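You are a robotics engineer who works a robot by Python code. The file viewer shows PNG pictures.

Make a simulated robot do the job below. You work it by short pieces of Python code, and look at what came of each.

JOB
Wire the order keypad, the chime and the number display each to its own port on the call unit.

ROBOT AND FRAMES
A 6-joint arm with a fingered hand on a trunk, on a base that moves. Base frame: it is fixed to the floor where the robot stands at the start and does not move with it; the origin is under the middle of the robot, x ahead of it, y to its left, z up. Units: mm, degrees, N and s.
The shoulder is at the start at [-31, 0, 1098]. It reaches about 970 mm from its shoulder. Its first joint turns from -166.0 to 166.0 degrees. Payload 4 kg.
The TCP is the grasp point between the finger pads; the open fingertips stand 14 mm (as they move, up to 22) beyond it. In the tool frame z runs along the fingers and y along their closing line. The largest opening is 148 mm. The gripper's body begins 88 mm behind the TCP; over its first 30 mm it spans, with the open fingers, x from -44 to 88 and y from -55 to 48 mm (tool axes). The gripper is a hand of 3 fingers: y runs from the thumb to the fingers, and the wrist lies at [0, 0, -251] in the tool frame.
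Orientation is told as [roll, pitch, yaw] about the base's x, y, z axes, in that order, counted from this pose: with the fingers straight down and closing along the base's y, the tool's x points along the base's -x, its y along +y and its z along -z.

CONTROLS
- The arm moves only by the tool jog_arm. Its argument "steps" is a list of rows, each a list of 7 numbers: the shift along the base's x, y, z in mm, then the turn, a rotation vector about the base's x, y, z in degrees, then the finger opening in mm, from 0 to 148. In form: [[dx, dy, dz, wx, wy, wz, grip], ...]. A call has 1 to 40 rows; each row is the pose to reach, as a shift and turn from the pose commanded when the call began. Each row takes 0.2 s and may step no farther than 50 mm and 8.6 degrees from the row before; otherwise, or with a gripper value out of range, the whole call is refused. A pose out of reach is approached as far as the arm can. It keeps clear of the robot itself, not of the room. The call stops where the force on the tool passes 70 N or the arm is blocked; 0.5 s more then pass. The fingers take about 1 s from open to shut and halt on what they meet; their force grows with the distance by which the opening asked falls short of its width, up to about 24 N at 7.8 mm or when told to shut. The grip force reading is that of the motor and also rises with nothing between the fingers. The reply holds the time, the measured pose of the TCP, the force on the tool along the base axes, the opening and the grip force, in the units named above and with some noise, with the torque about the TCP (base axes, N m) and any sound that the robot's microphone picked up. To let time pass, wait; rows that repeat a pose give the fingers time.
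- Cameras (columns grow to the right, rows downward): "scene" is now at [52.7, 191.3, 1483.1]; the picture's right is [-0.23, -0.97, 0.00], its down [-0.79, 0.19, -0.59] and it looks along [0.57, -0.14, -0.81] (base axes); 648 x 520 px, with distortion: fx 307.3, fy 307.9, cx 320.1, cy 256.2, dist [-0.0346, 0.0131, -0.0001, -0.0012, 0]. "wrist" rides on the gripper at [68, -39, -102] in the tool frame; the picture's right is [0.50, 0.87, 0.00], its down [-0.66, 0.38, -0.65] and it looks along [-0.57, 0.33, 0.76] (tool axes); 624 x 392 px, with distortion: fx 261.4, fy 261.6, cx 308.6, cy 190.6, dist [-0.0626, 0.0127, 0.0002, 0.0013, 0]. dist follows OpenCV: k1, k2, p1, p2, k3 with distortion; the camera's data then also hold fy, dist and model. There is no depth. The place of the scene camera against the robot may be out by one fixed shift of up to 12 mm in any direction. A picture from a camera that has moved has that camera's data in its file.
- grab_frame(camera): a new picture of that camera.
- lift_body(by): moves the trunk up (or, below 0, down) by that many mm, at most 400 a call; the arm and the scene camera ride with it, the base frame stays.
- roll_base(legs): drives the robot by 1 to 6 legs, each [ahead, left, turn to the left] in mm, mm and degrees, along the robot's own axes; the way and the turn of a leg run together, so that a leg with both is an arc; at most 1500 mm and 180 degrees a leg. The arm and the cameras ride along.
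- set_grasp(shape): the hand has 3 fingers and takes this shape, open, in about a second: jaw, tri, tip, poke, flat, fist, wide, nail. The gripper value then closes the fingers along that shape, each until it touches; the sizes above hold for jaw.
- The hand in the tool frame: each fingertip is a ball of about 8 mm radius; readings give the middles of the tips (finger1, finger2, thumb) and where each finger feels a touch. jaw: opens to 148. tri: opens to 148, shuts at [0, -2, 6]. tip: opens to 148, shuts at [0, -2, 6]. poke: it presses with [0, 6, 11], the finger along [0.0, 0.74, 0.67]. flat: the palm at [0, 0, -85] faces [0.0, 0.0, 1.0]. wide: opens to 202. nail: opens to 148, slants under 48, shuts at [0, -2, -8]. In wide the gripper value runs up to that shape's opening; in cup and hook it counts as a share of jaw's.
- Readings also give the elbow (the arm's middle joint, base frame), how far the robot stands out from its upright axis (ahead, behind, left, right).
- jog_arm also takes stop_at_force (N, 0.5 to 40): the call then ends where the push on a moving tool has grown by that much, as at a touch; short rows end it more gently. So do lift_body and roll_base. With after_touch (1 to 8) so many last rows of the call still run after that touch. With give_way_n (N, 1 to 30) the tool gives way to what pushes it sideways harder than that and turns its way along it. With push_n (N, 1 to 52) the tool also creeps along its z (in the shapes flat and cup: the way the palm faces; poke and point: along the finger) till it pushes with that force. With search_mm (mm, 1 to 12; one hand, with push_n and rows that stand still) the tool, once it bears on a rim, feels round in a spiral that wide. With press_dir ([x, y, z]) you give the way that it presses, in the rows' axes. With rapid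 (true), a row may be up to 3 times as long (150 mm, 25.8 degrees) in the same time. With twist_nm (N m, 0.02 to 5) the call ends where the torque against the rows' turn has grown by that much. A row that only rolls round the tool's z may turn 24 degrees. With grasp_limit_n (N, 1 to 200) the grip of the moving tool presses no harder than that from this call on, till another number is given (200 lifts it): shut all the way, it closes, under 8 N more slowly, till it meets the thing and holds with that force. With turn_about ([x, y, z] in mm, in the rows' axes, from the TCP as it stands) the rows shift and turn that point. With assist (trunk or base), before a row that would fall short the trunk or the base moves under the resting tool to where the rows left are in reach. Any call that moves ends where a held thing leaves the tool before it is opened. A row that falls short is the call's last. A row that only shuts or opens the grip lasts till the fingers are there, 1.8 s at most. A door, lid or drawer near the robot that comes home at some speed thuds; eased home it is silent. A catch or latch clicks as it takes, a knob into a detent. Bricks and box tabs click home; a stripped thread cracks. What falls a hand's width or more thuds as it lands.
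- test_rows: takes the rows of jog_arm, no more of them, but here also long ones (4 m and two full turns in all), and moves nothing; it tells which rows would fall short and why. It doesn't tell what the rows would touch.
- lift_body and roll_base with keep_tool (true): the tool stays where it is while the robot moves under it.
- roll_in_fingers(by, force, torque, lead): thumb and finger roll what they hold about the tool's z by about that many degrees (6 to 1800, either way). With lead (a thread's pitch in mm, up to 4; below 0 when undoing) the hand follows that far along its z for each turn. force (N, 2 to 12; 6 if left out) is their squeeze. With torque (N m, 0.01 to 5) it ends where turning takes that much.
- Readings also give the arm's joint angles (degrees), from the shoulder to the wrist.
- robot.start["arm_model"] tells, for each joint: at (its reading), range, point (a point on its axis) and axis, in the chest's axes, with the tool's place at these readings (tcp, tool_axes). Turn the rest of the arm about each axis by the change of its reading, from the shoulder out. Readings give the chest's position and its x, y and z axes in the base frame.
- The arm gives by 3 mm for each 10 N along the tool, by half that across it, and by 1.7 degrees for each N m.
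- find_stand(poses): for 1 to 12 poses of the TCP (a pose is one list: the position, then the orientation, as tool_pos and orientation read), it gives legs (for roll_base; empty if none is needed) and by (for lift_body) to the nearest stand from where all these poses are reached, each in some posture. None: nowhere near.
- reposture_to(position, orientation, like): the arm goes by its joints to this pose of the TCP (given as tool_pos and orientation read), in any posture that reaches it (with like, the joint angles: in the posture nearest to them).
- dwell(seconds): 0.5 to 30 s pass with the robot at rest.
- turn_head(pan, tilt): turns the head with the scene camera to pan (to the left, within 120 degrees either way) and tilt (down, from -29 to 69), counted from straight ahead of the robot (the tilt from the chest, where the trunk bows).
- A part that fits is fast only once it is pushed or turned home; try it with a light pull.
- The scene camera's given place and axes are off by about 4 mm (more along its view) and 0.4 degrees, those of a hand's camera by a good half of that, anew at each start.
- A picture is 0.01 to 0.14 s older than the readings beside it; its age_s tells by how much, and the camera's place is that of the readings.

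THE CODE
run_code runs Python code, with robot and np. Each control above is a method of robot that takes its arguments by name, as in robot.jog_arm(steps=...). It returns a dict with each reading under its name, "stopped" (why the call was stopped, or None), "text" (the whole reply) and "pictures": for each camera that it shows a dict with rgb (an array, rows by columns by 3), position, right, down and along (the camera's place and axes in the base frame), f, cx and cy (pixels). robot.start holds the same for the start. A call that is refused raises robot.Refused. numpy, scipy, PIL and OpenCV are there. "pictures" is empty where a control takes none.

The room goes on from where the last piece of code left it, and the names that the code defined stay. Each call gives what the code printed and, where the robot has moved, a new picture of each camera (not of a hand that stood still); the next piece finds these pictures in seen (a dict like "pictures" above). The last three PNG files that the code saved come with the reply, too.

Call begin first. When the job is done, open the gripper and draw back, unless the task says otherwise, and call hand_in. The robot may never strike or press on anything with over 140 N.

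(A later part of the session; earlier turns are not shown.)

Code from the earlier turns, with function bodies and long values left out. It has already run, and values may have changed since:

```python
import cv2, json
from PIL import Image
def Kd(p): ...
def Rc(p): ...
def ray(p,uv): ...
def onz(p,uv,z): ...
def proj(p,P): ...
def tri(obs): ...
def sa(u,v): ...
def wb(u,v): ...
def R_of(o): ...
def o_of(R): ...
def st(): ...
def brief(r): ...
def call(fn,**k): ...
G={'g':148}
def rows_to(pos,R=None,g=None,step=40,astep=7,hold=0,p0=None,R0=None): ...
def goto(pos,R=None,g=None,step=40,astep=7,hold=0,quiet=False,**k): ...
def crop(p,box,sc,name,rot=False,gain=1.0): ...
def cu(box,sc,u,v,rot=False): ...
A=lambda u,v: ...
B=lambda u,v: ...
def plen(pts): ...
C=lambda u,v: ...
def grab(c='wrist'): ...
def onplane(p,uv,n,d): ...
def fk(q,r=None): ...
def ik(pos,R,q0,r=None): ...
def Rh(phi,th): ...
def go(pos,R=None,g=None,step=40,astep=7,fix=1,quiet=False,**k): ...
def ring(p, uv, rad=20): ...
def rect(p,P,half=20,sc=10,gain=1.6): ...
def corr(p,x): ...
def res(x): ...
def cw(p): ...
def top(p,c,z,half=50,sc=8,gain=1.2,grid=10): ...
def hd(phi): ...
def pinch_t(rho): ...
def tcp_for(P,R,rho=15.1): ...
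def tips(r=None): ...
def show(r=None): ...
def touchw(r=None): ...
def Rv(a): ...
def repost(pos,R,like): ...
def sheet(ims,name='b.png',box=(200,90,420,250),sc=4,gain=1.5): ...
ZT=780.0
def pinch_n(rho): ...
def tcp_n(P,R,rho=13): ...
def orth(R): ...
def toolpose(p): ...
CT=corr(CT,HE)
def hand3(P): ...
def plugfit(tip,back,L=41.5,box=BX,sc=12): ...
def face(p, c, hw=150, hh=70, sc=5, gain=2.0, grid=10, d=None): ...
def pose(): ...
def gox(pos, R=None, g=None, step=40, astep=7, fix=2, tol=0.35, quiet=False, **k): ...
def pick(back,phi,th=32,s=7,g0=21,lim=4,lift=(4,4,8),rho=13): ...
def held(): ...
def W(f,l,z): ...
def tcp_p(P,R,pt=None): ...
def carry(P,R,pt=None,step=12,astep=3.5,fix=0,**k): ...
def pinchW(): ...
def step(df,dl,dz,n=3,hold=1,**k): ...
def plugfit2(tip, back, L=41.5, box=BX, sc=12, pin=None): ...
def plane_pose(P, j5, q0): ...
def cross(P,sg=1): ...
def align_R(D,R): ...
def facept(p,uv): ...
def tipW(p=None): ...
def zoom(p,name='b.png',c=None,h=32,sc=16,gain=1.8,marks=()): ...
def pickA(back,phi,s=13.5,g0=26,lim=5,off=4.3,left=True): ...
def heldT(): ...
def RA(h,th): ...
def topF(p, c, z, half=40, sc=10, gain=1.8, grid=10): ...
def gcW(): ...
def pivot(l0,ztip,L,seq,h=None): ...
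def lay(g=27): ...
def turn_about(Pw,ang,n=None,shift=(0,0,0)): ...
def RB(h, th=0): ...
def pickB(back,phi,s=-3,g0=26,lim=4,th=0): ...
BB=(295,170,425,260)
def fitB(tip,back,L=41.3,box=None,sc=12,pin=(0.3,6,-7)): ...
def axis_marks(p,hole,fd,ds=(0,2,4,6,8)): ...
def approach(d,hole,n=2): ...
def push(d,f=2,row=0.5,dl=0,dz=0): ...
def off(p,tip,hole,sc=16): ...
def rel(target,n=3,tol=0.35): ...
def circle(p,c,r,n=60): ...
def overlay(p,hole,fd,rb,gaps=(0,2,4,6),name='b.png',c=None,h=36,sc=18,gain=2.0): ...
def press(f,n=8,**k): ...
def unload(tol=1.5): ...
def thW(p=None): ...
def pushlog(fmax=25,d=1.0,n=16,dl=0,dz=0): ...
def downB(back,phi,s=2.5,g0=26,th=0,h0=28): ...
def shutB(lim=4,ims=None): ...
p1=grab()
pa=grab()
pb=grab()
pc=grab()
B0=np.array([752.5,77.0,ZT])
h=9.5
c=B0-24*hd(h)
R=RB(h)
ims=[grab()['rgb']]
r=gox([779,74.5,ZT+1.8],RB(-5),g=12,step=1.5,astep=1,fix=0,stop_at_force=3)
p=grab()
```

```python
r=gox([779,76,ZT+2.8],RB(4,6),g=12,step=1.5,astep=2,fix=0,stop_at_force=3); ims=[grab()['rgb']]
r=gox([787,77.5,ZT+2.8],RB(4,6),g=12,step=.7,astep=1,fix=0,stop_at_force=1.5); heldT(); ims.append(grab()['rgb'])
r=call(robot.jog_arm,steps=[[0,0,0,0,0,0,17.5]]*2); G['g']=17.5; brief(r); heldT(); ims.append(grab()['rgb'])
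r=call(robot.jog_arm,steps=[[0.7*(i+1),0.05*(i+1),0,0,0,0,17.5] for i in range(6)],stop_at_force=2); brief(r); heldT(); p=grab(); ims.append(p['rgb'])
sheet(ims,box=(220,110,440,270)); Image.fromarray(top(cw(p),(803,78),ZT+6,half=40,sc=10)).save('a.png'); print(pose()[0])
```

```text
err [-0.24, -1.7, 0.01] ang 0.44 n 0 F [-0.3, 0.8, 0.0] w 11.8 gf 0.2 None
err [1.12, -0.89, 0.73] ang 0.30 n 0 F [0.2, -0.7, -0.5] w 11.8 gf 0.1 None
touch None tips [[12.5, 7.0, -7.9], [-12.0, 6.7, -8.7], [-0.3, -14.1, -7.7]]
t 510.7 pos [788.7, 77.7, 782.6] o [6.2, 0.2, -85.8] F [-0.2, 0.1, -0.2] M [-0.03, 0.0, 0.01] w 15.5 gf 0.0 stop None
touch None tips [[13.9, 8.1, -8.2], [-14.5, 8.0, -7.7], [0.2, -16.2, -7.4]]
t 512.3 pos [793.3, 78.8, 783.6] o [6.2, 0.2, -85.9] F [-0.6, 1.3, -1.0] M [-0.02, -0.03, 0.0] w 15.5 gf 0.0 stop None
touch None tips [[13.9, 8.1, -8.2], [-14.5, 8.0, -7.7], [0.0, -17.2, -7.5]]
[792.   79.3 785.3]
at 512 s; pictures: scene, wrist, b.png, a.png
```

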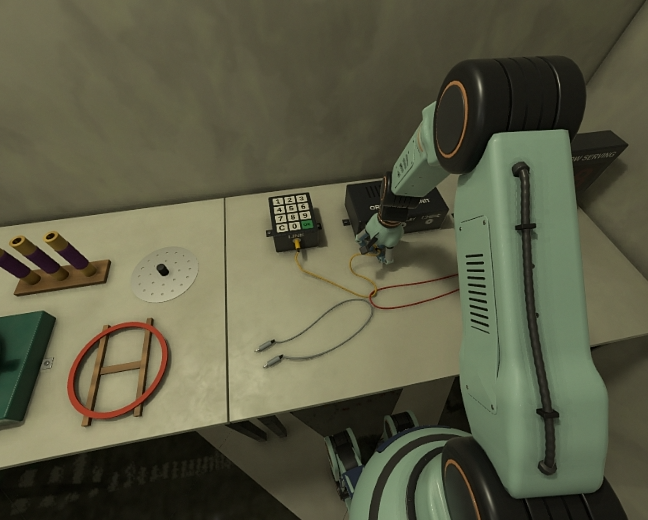

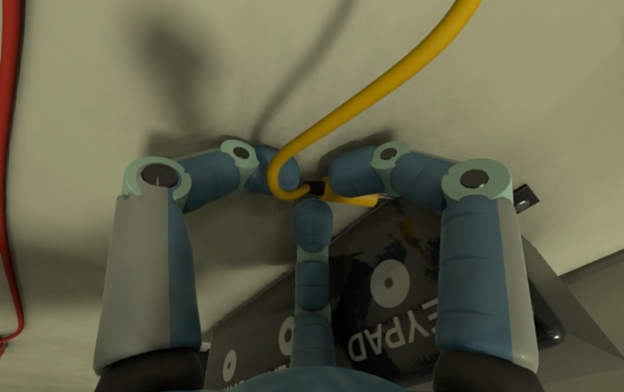

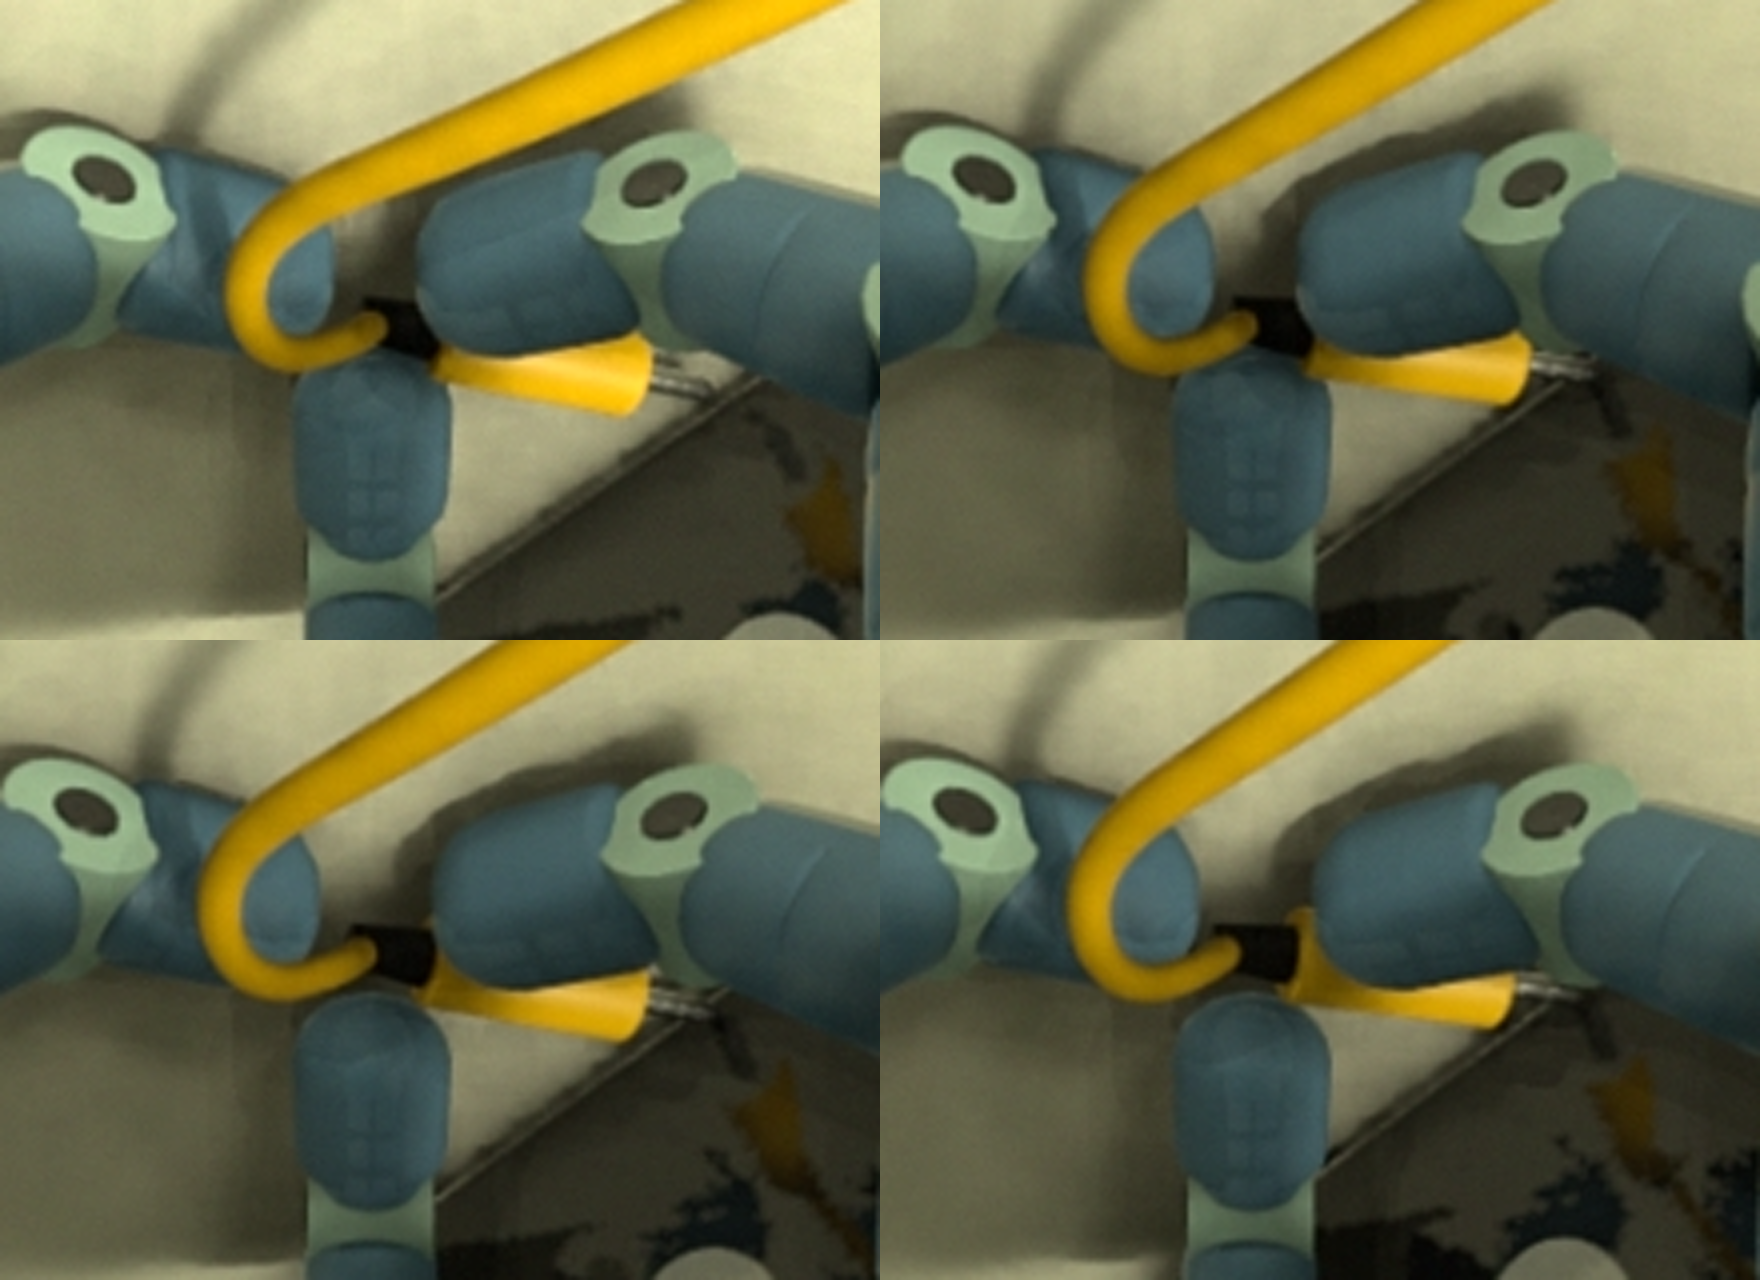

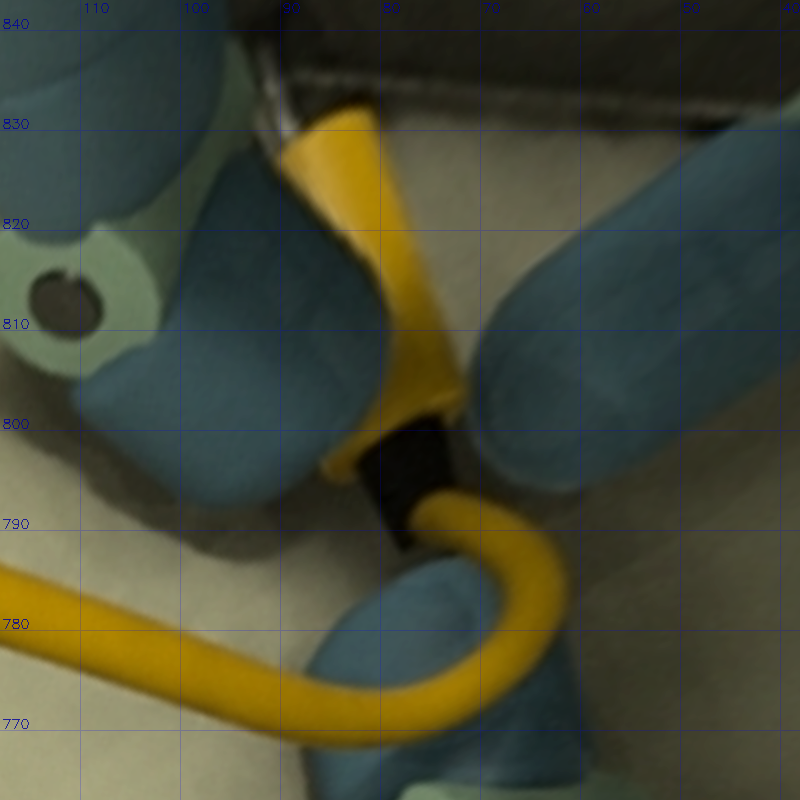

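```python
r=call(robot.jog_arm,steps=[[0,0,0,0,0,0,21]]*2); G['g']=21
r=call(robot.jog_arm,steps=[[0.3*(i+1),0,-0.8*(i+1),0,0,0,21] for i in range(5)],stop_at_force=2); brief(r); heldT(); ims=[grab()['rgb']]
r=call(robot.jog_arm,steps=[[0.25*(i+1),1.0*(i+1),0,0,0,-0.5*(i+1),21] for i in range(6)],stop_at_force=3); brief(r); heldT(); ims.append(grab()['rgb'])
r=call(robot.jog_arm,steps=[[0.1*(i+1),1.0*(i+1),0,0,0,-0.5*(i+1),21] for i in range(6)],stop_at_force=3); brief(r); heldT(); p=grab(); ims.append(p['rgb'])
sheet(ims,box=(220,110,440,270)); Image.fromarray(top(cw(p),(803,88),ZT+6,half=40,sc=10)).save('a.png'); print(pose()[0])
```

```text
t 514.7 pos [792.5, 78.6, 781.9] o [6.2, 0.1, -85.9] F [-0.5, -0.4, 0.6] M [-0.01, 0.04, 0.01] w 19.6 gf 0.1 stop stopped in row 5: the force on the tool changed by as much as was asked; the commanded pose now lies on the row's line, as far along as the tool got
touch [None, None, [-0.3, -19.1, 0.2]] tips [[16.0, 9.2, -8.6], [-16.5, 9.3, -6.8], [0.0, -18.2, -8.0]]
t 516.4 pos [794.0, 86.5, 782.9] o [5.5, 0.2, -88.9] F [-0.4, 0.2, 1.4] M [0.01, 0.02, -0.01] w 20.1 gf 0.1 stop None
touch [None, None, [-0.6, -19.2, -0.4]] tips [[16.0, 9.2, -8.6], [-16.5, 9.3, -6.8], [0.0, -18.2, -8.0]]
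t 518.0 pos [794.4, 90.3, 780.7] o [6.0, 0.6, -92.0] F [-0.8, -0.3, 2.9] M [-0.05, 0.01, -0.01] w 20.7 gf 0.2 stop None
touch [None, None, [-0.2, -19.7, -0.2]] tips [[16.0, 9.2, -8.6], [-16.5, 9.3, -6.8], [0.2, -18.6, -7.9]]
[795.1  89.8 781.6]
at 518 s; pictures: scene, wrist, b.png, a.png
```

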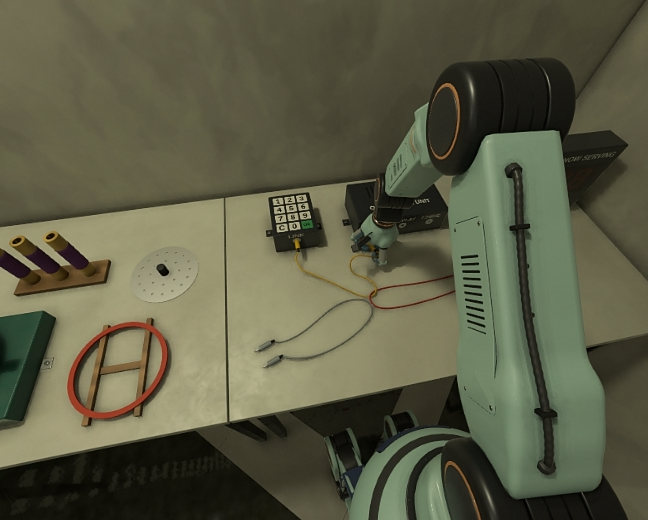

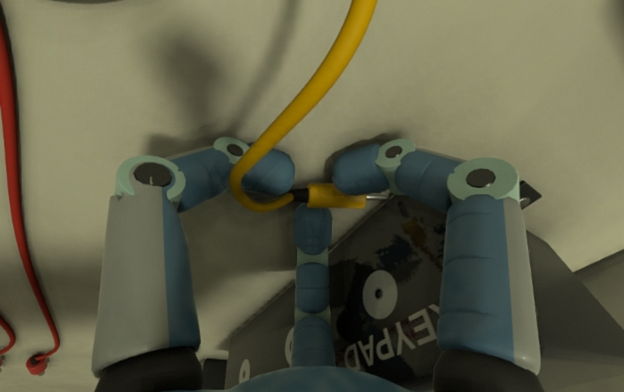

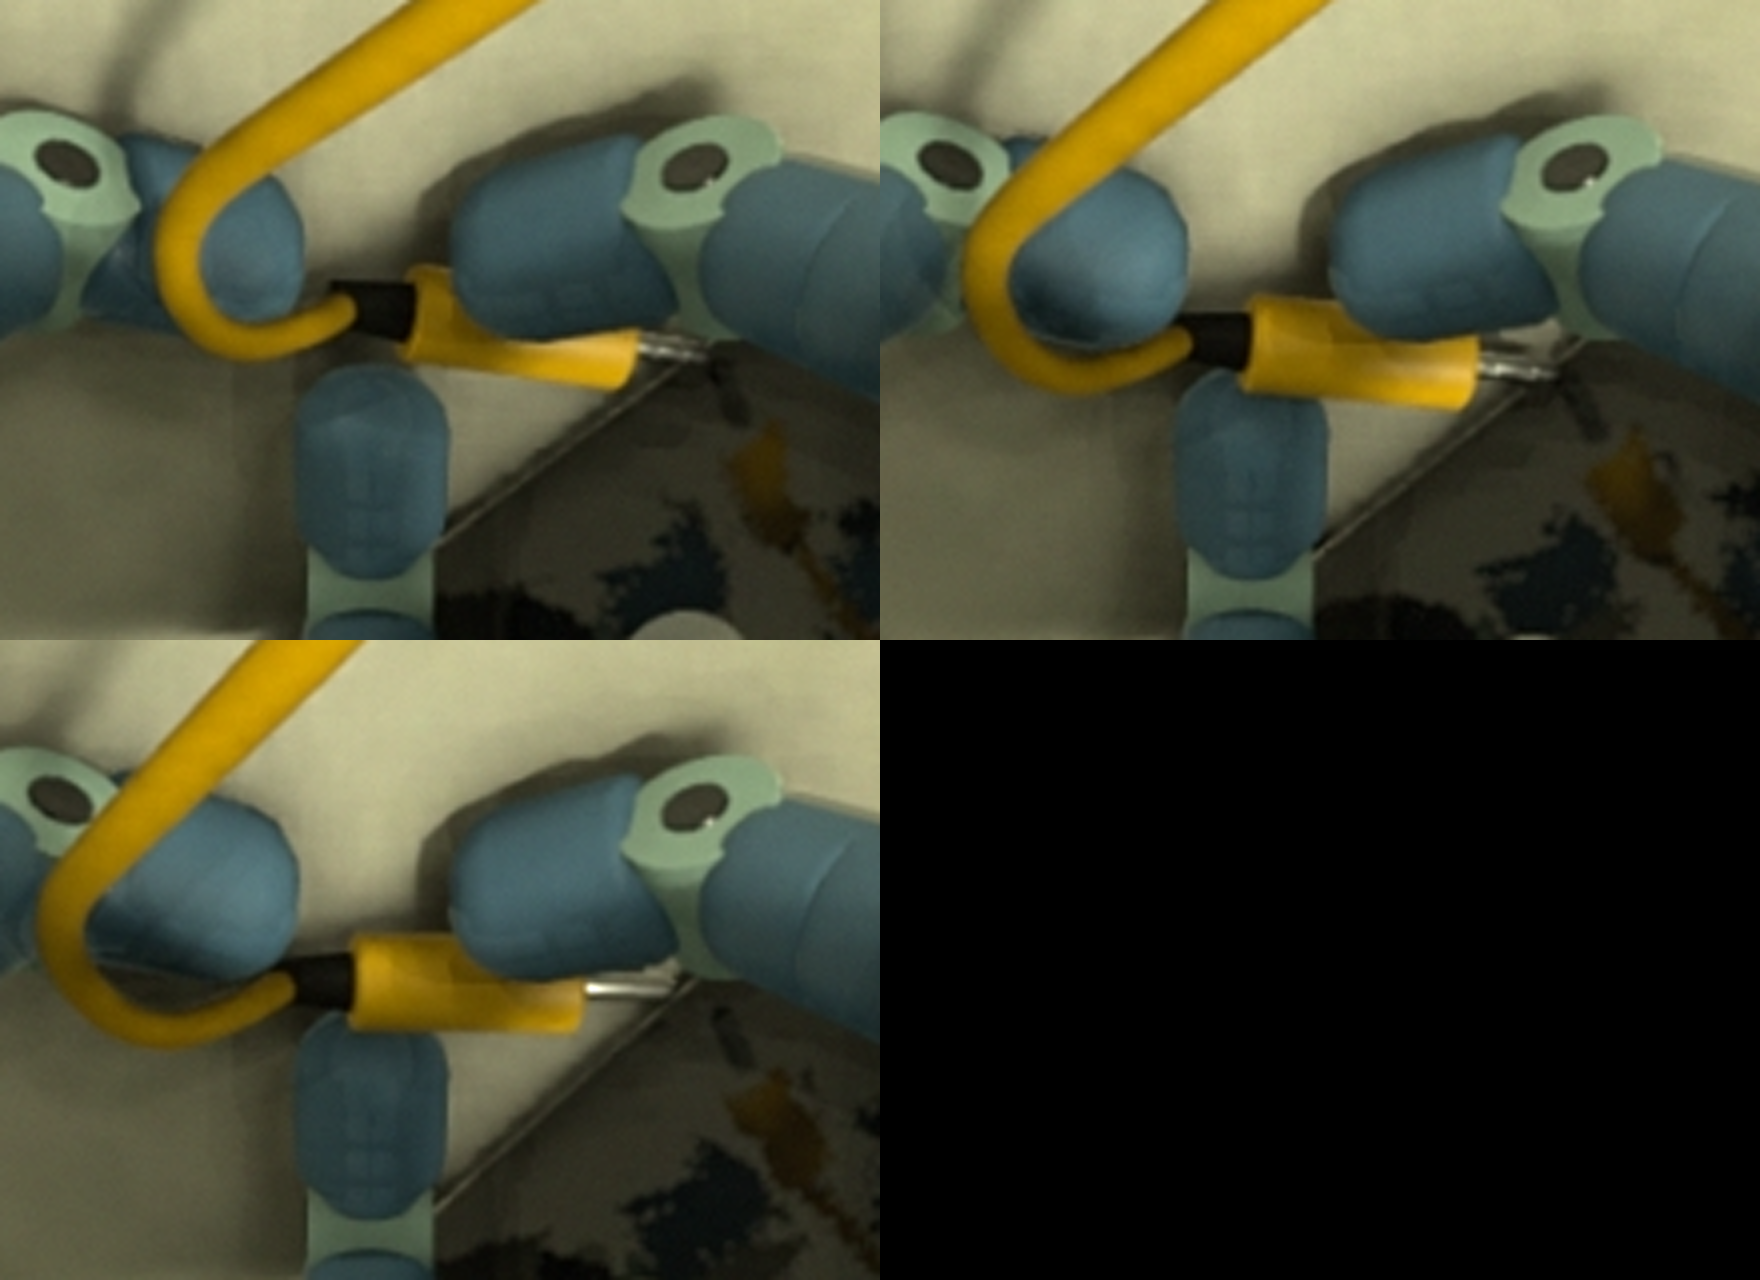

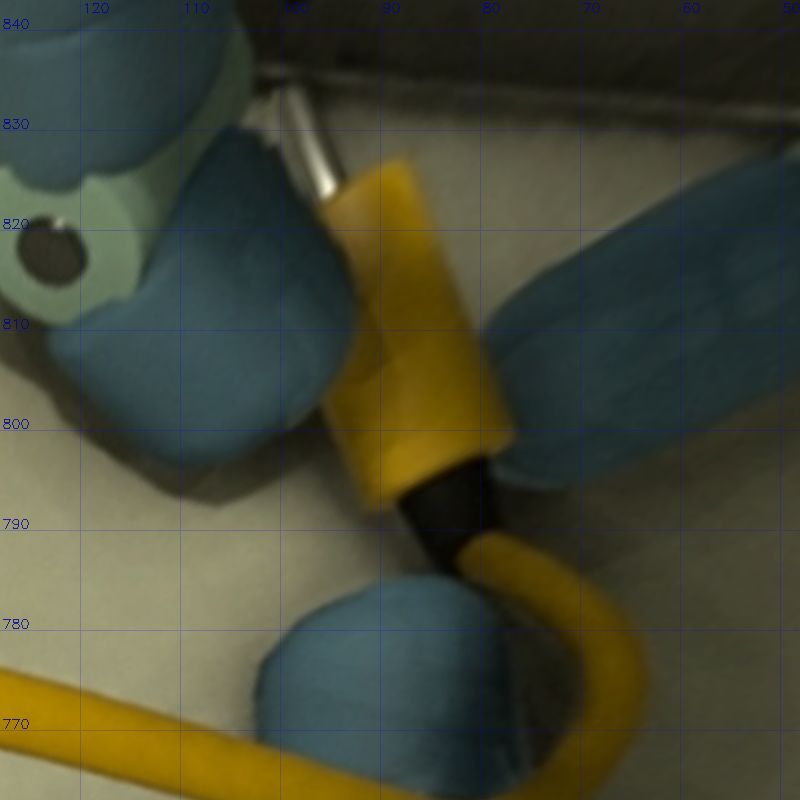

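```python
r=gox([790,84,ZT+1.2],RB(2,0),g=21,step=1.5,astep=2,fix=0,stop_at_force=4)
r=call(robot.jog_arm,steps=[[0,0,0,0,0,0,21]]*4,push_n=2); brief(r)
r=call(robot.jog_arm,steps=[[0,0,0,0,0,0,0]]*6,push_n=2,grasp_limit_n=4); brief(r); G['g']=0; heldT(); ims=[grab()['rgb']]
r=call(robot.jog_arm,steps=[[-3*(i+1),-2*(i+1),min(2,i+1),0,0,0,0] for i in range(10)]); brief(r); heldT(); p=grab(); ims.append(p['rgb'])
sheet(ims,box=(220,110,440,270))
```

```text
err [-0.63, -0.6, -0.44] ang 0.38 n 0 F [-0.3, -0.5, 0.6] w 20.9 gf 0.1 None
t 520.8 pos [789.8, 85.0, 779.6] o [0.0, -0.4, -88.3] F [-0.2, -0.2, 1.5] M [0.01, -0.01, 0.01] w 20.6 gf 0.0 stop None
t 522.5 pos [788.9, 84.6, 778.3] o [0.0, -0.4, -88.3] F [0.2, -1.1, 1.2] M [-0.03, 0.01, 0.01] w 0.7 gf 3.3 stop None
touch [None, [-5.9, 6.5, -6.1], None] tips [[11.2, 4.8, -9.9], [-11.4, 5.3, -9.8], [0.1, -1.6, -9.8]]
t 525.0 pos [758.3, 65.9, 781.1] o [0.0, -0.4, -88.3] F [0.2, 0.0, 0.4] M [0.01, -0.01, 0.01] w 0.7 gf 3.3 stop None
touch [None, [-5.4, 7.0, -7.9], None] tips [[9.4, 5.9, -9.0], [-11.4, 6.5, -9.0], [0.2, -2.9, -8.0]]
at 525 s; pictures: scene, wrist, b.png
```

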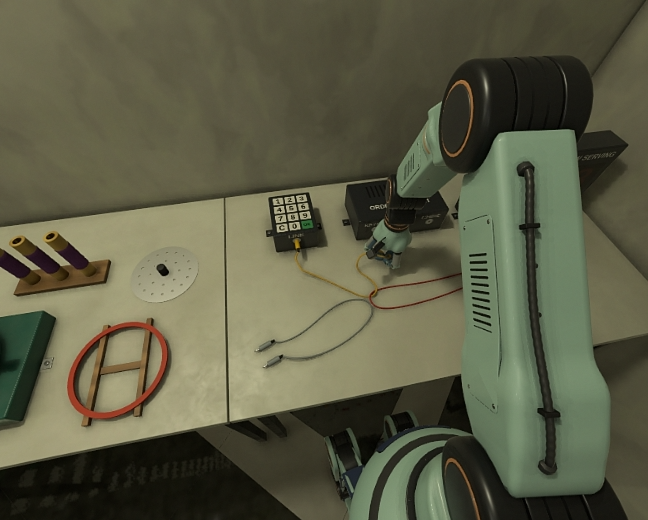

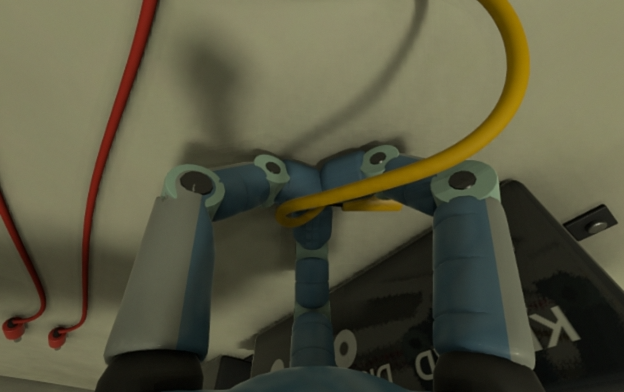

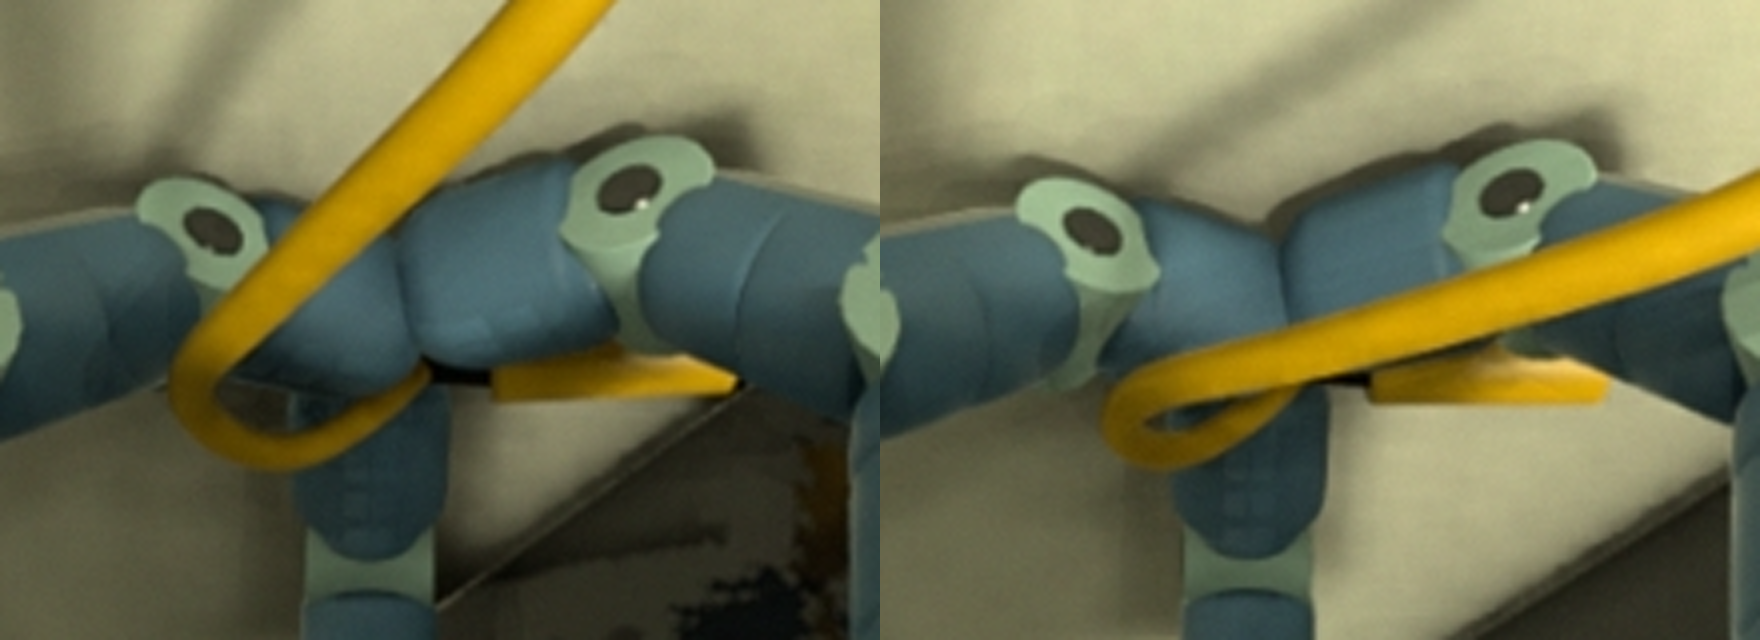

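```python
r=gox([745,-55,ZT+2.5],RB(25,0),g=0,step=6,astep=1.5,fix=0,stop_at_force=4); heldT(); p0=grab()
r=call(robot.jog_arm,steps=[[0,0,0,0,0,0,30]]*3); G['g']=30
d=hd(25)
r=call(robot.jog_arm,steps=[[-a*d[0],-a*d[1],z,0,0,0,g] for a,z,g in [(4,1,34),(10,3,40),(14,10,44),(14,25,50),(8,45,70),(-5,65,80),(-5,65,80)]]); G['g']=80; brief(r)
p1=grab()
Image.fromarray(np.hstack([top(cw(q),(755,-35),ZT+6,half=60,sc=7) for q in (p0,p1)])).save('a.png')
```

```text
err [1.14, -0.29, 0.1] ang 0.36 n 0 F [0.1, 0.4, -0.4] w 0.5 gf 3.3 None
touch None tips [[9.4, 5.9, -9.0], [-10.0, 5.2, -8.8], [-0.2, -1.1, -9.0]]
t 533.4 pos [752.7, -52.7, 848.4] o [0.0, 0.2, -64.7] F [-0.2, 0.2, -0.5] M [0.02, 0.02, -0.03] w 79.4 gf 0.0 stop None
at 533 s; pictures: scene, wrist, a.png
```

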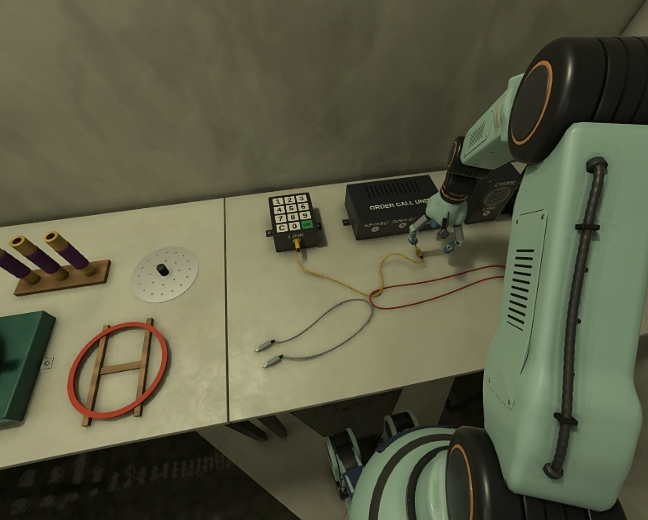

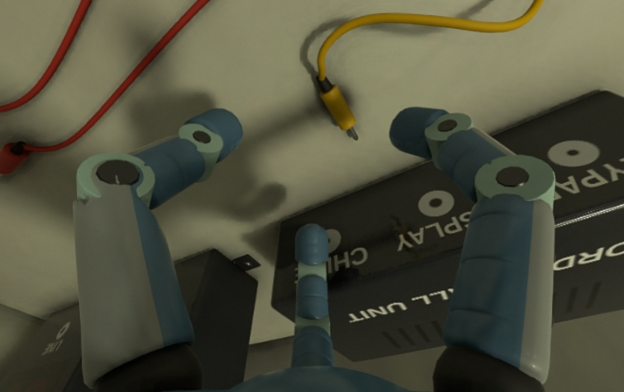

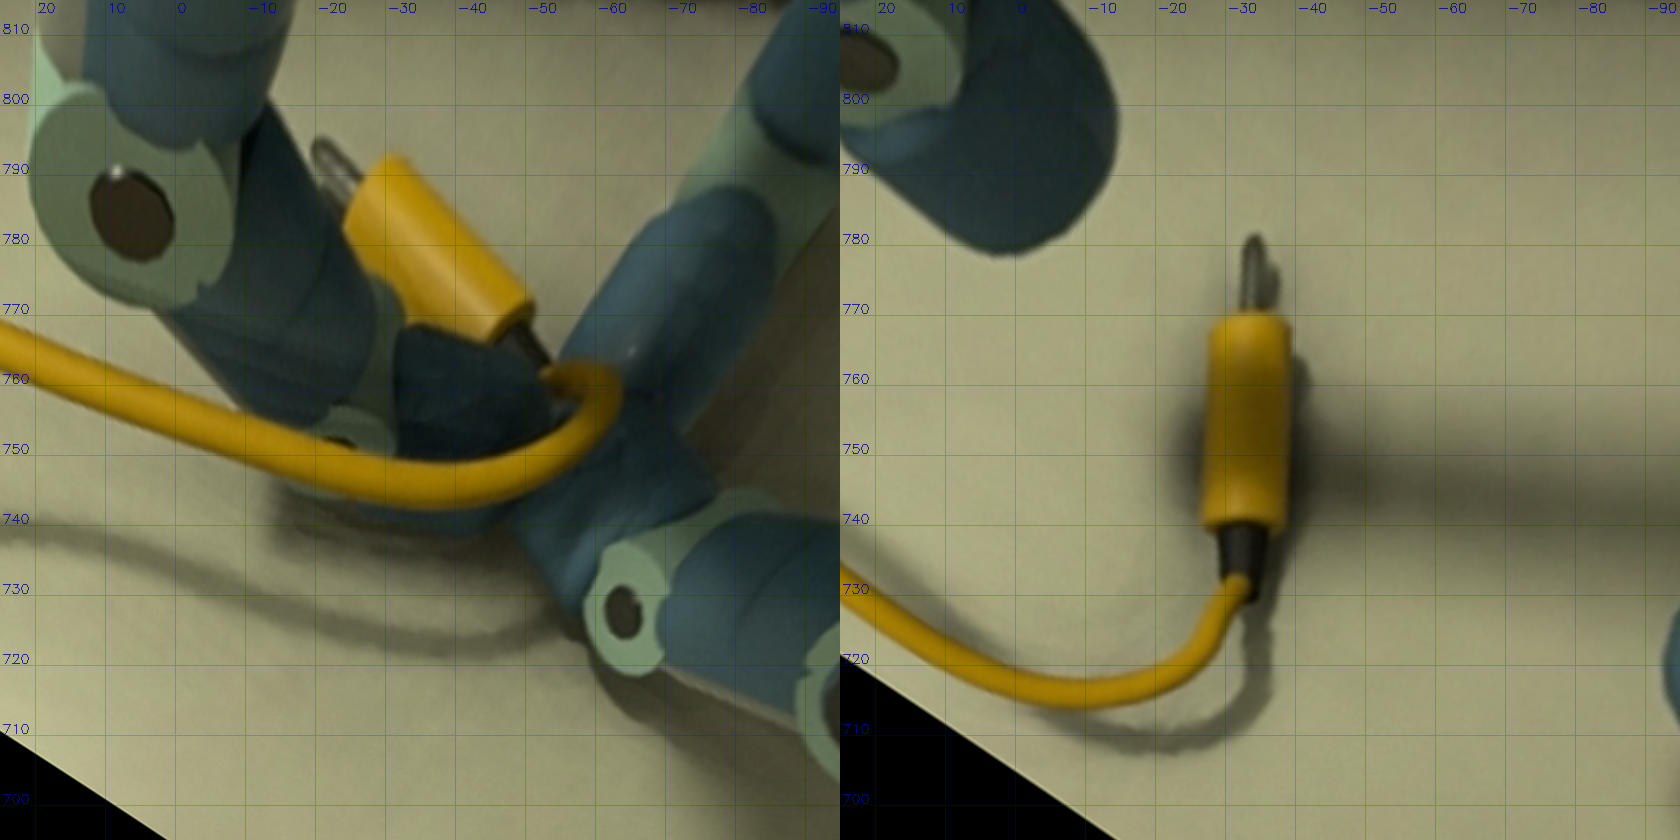

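```python
def toolview(p,name=None,z=-6,half=40,sc=10,c=(15,0),gain=1.5):
    # view of the plane z (tool frame) from above: up = tool y, left = tool x
    a=(np.arange(2*half*sc)+.5)/sc-half
    U,Vv=np.meshgrid(a,a); X=np.stack([c[1]-U,c[0]-Vv,np.full_like(U,z)],-1)
    m=proj(CT,X.reshape(-1,3)).reshape(U.shape+(2,)).astype(np.float32)
    im=np.clip(cv2.remap(p['rgb'],m[...,0],m[...,1],cv2.INTER_CUBIC)*gain,0,255).astype(np.uint8); ov=im.copy()
    for y in range(int(np.ceil((c[0]-half)/10))*10,int(c[0]+half)+1,10):
        v=int(round((c[0]-y+half)*sc)); cv2.line(ov,(0,v),(im.shape[1],v),(0,0,255),1); cv2.putText(im,str(y),(2,v-2),0,.45,(0,0,200),1)
    for x in range(int(np.ceil((c[1]-half)/10))*10,int(c[1]+half)+1,10):
        u=int(round((c[1]-x+half)*sc)); cv2.line(ov,(u,0),(u,im.shape[0]),(255,0,0) if x==0 else (0,0,255),1); cv2.putText(im,str(x),(u+2,12),0,.45,(0,0,200),1)
    im=cv2.addWeighted(im,.7,ov,.3,0)
    if name: Image.fromarray(im).save(name)
    return im
h=6.5; c=np.array([735.8,-33.6,ZT]); R=RB(h)
r=gox(c-11*hd(h)+[0,0,45],R,g=26,fix=0)
r=gox(c-11*hd(h)+[0,0,9],R,g=26,step=10,fix=1,tol=.8)
r=call(robot.jog_arm,steps=[[0,0,-1.5*(i+1),0,0,0,26] for i in range(9)],stop_at_force=3); brief(r)
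ims=[toolview(grab())]
r=gox(c-1*hd(h)+[0,0,1],R,g=26,step=1.5,fix=0,stop_at_force=3)
p=grab(); ims.append(toolview(p)); Image.fromarray(np.hstack(ims)).save('a.png')
```

```text
err [-1.77, -1.17, 0.3] ang 0.26 n 0 F [0.2, -0.4, -1.0] w 29.6 gf 1.2 None
err [1.43, -1.32, -0.86] ang 0.37 n 1 F [-0.1, 0.2, 0.2] w 25.4 gf 0.1 None
t 538.7 pos [725.2, -36.0, 779.2] o [0.1, -0.3, -83.3] F [0.7, -0.1, 0.3] M [-0.04, -0.05, 0.02] w 26.1 gf 0.1 stop stopped in row 9: the force on the tool changed by as much as was asked; the commanded pose now lies on the row's line, as far along as the tool got
err [0.03, 0.45, -0.63] ang 0.33 n 0 F [0.6, 0.2, 0.2] w 26.3 gf 0.0 None
at 540 s; pictures: scene, wrist, a.png
```

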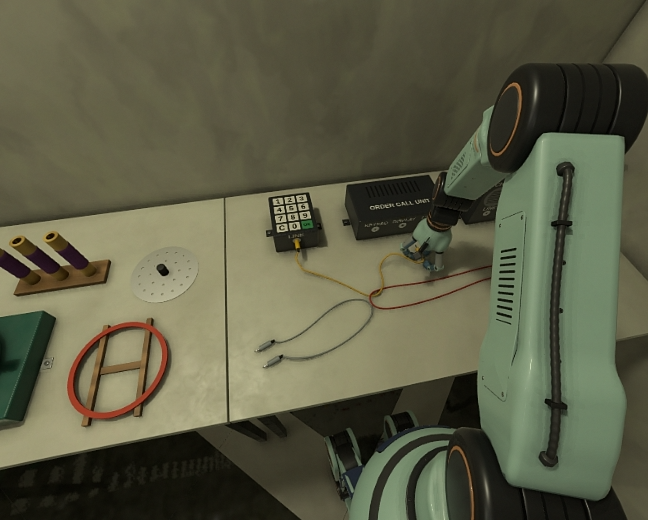

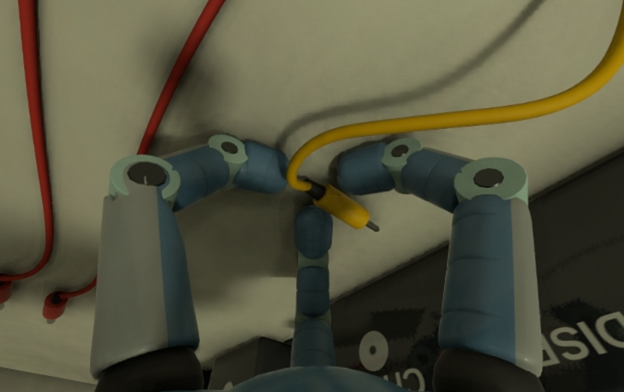

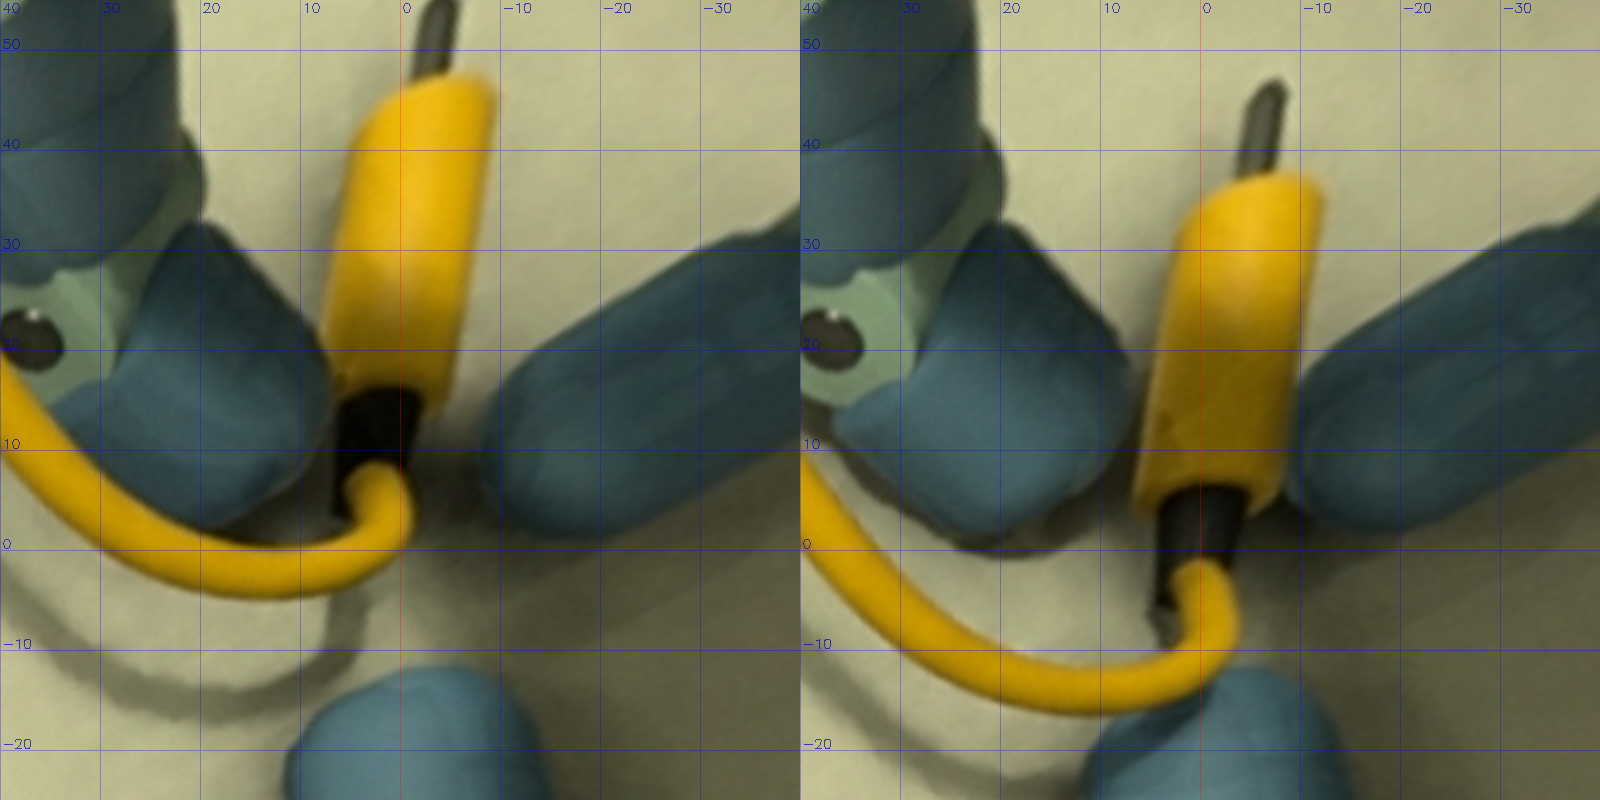

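```python
r=call(robot.jog_arm,steps=[[0.8,0,0,0,0,0,26],[1.6,-0.3,0,0,0,0,26],[1.6,-0.3,0,0,0,0,26]])
r=call(robot.jog_arm,steps=[[0,0,0,0,0,0,26]]*3,push_n=2.5); brief(r); print(touchw())
ims=[toolview(grab())]
r=call(robot.jog_arm,steps=[[0,0,0,0,0,0,0]]*6,push_n=2.5,grasp_limit_n=4); brief(r); G['g']=0; heldT()
p=grab(); ims.append(toolview(p)); Image.fromarray(np.hstack(ims)).save('a.png')
```

```text
t 542.0 pos [736.0, -31.2, 780.1] o [0.0, 0.0, -83.3] F [0.0, -0.5, 2.7] M [-0.03, 0.01, 0.01] w 26.3 gf 0.1 stop None
[[743.3, -13.5, 0.1], [746.9, -47.4, 0.6], [715.6, -33.1, 0.3]]
t 543.4 pos [736.1, -31.1, 779.6] o [0.0, 0.0, -83.3] F [-0.2, 0.4, 0.9] M [-0.02, -0.02, -0.02] w 12.2 gf 3.8 stop None
touch [[7.5, 6.2, -5.7], [-5.6, 7.0, -8.6], [-0.4, -6.3, -8.9]] tips [[11.3, 5.3, -9.2], [-12.2, 6.5, -8.3], [0.2, -13.7, -8.8]]
at 543 s; pictures: scene, wrist, a.png
```

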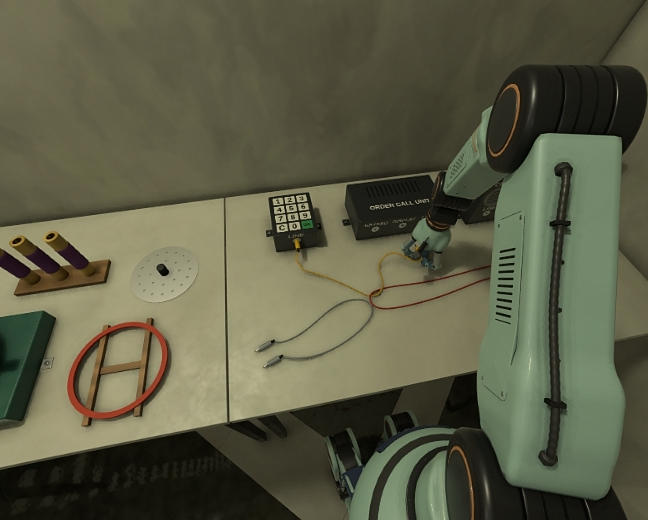

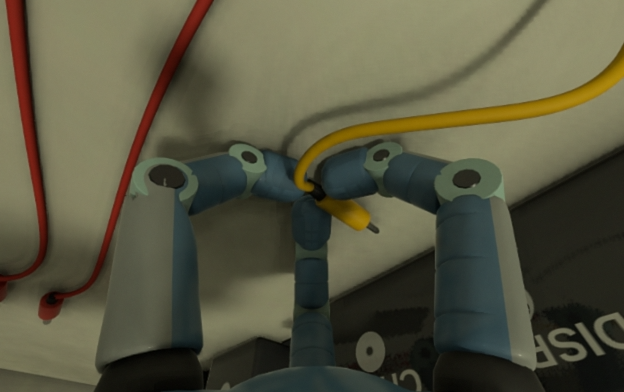

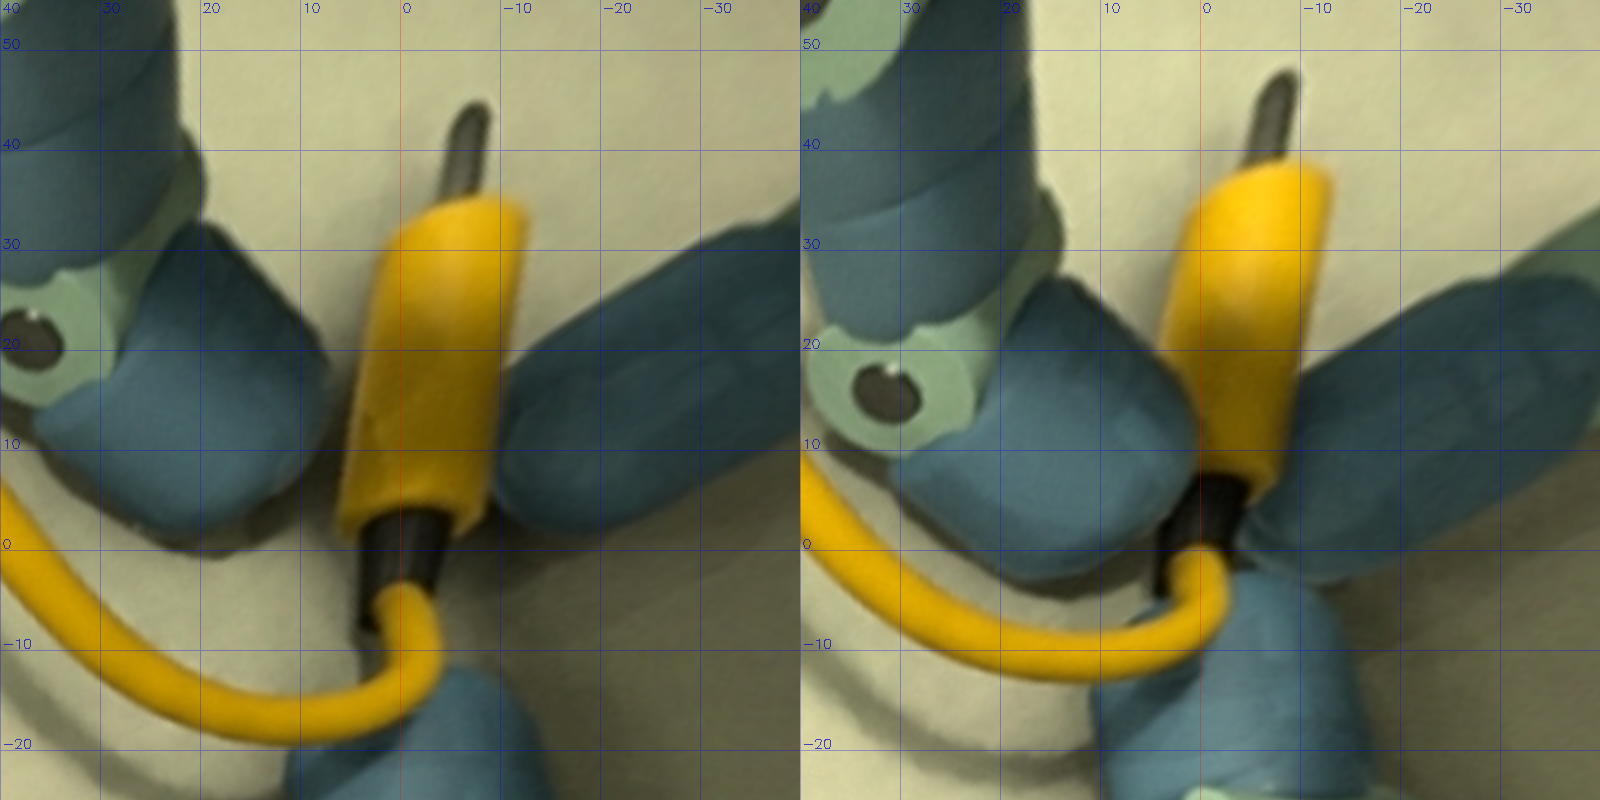

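```python
ims=[]
r=call(robot.jog_arm,steps=[[0,0,2*(i+1),0,0,0,0] for i in range(7)]); brief(r); heldT(); ims.append(toolview(grab()))
r=call(robot.dwell,seconds=2); brief(r); heldT(); p=grab(); ims.append(toolview(p)); Image.fromarray(np.hstack(ims)).save('a.png')
crop(p,BB,12,'b.png',gain=1.4)
```

```text
t 545.2 pos [736.0, -33.2, 791.8] o [0.0, 0.0, -83.3] F [0.6, 0.2, -0.5] M [-0.04, 0.01, 0.02] w 12.2 gf 3.9 stop None
touch [[6.8, 5.8, -7.8], [-6.3, 7.8, -8.5], [-0.2, -6.0, -7.6]] tips [[11.7, 6.7, -7.8], [-12.2, 6.5, -8.3], [0.2, -13.7, -8.8]]
t 547.2 pos [736.0, -33.0, 791.6] o [0.0, 0.0, -83.3] F [0.4, -1.0, 0.0] M [0.01, -0.02, -0.02] w 12.2 gf 4.0 stop None
touch [[5.9, 6.7, -7.0], [-6.3, 7.3, -8.5], [-0.9, -5.5, -8.2]] tips [[11.7, 6.7, -7.8], [-12.2, 6.5, -8.3], [0.2, -13.7, -8.8]]
at 547 s; pictures: scene, wrist, a.png, b.png
```

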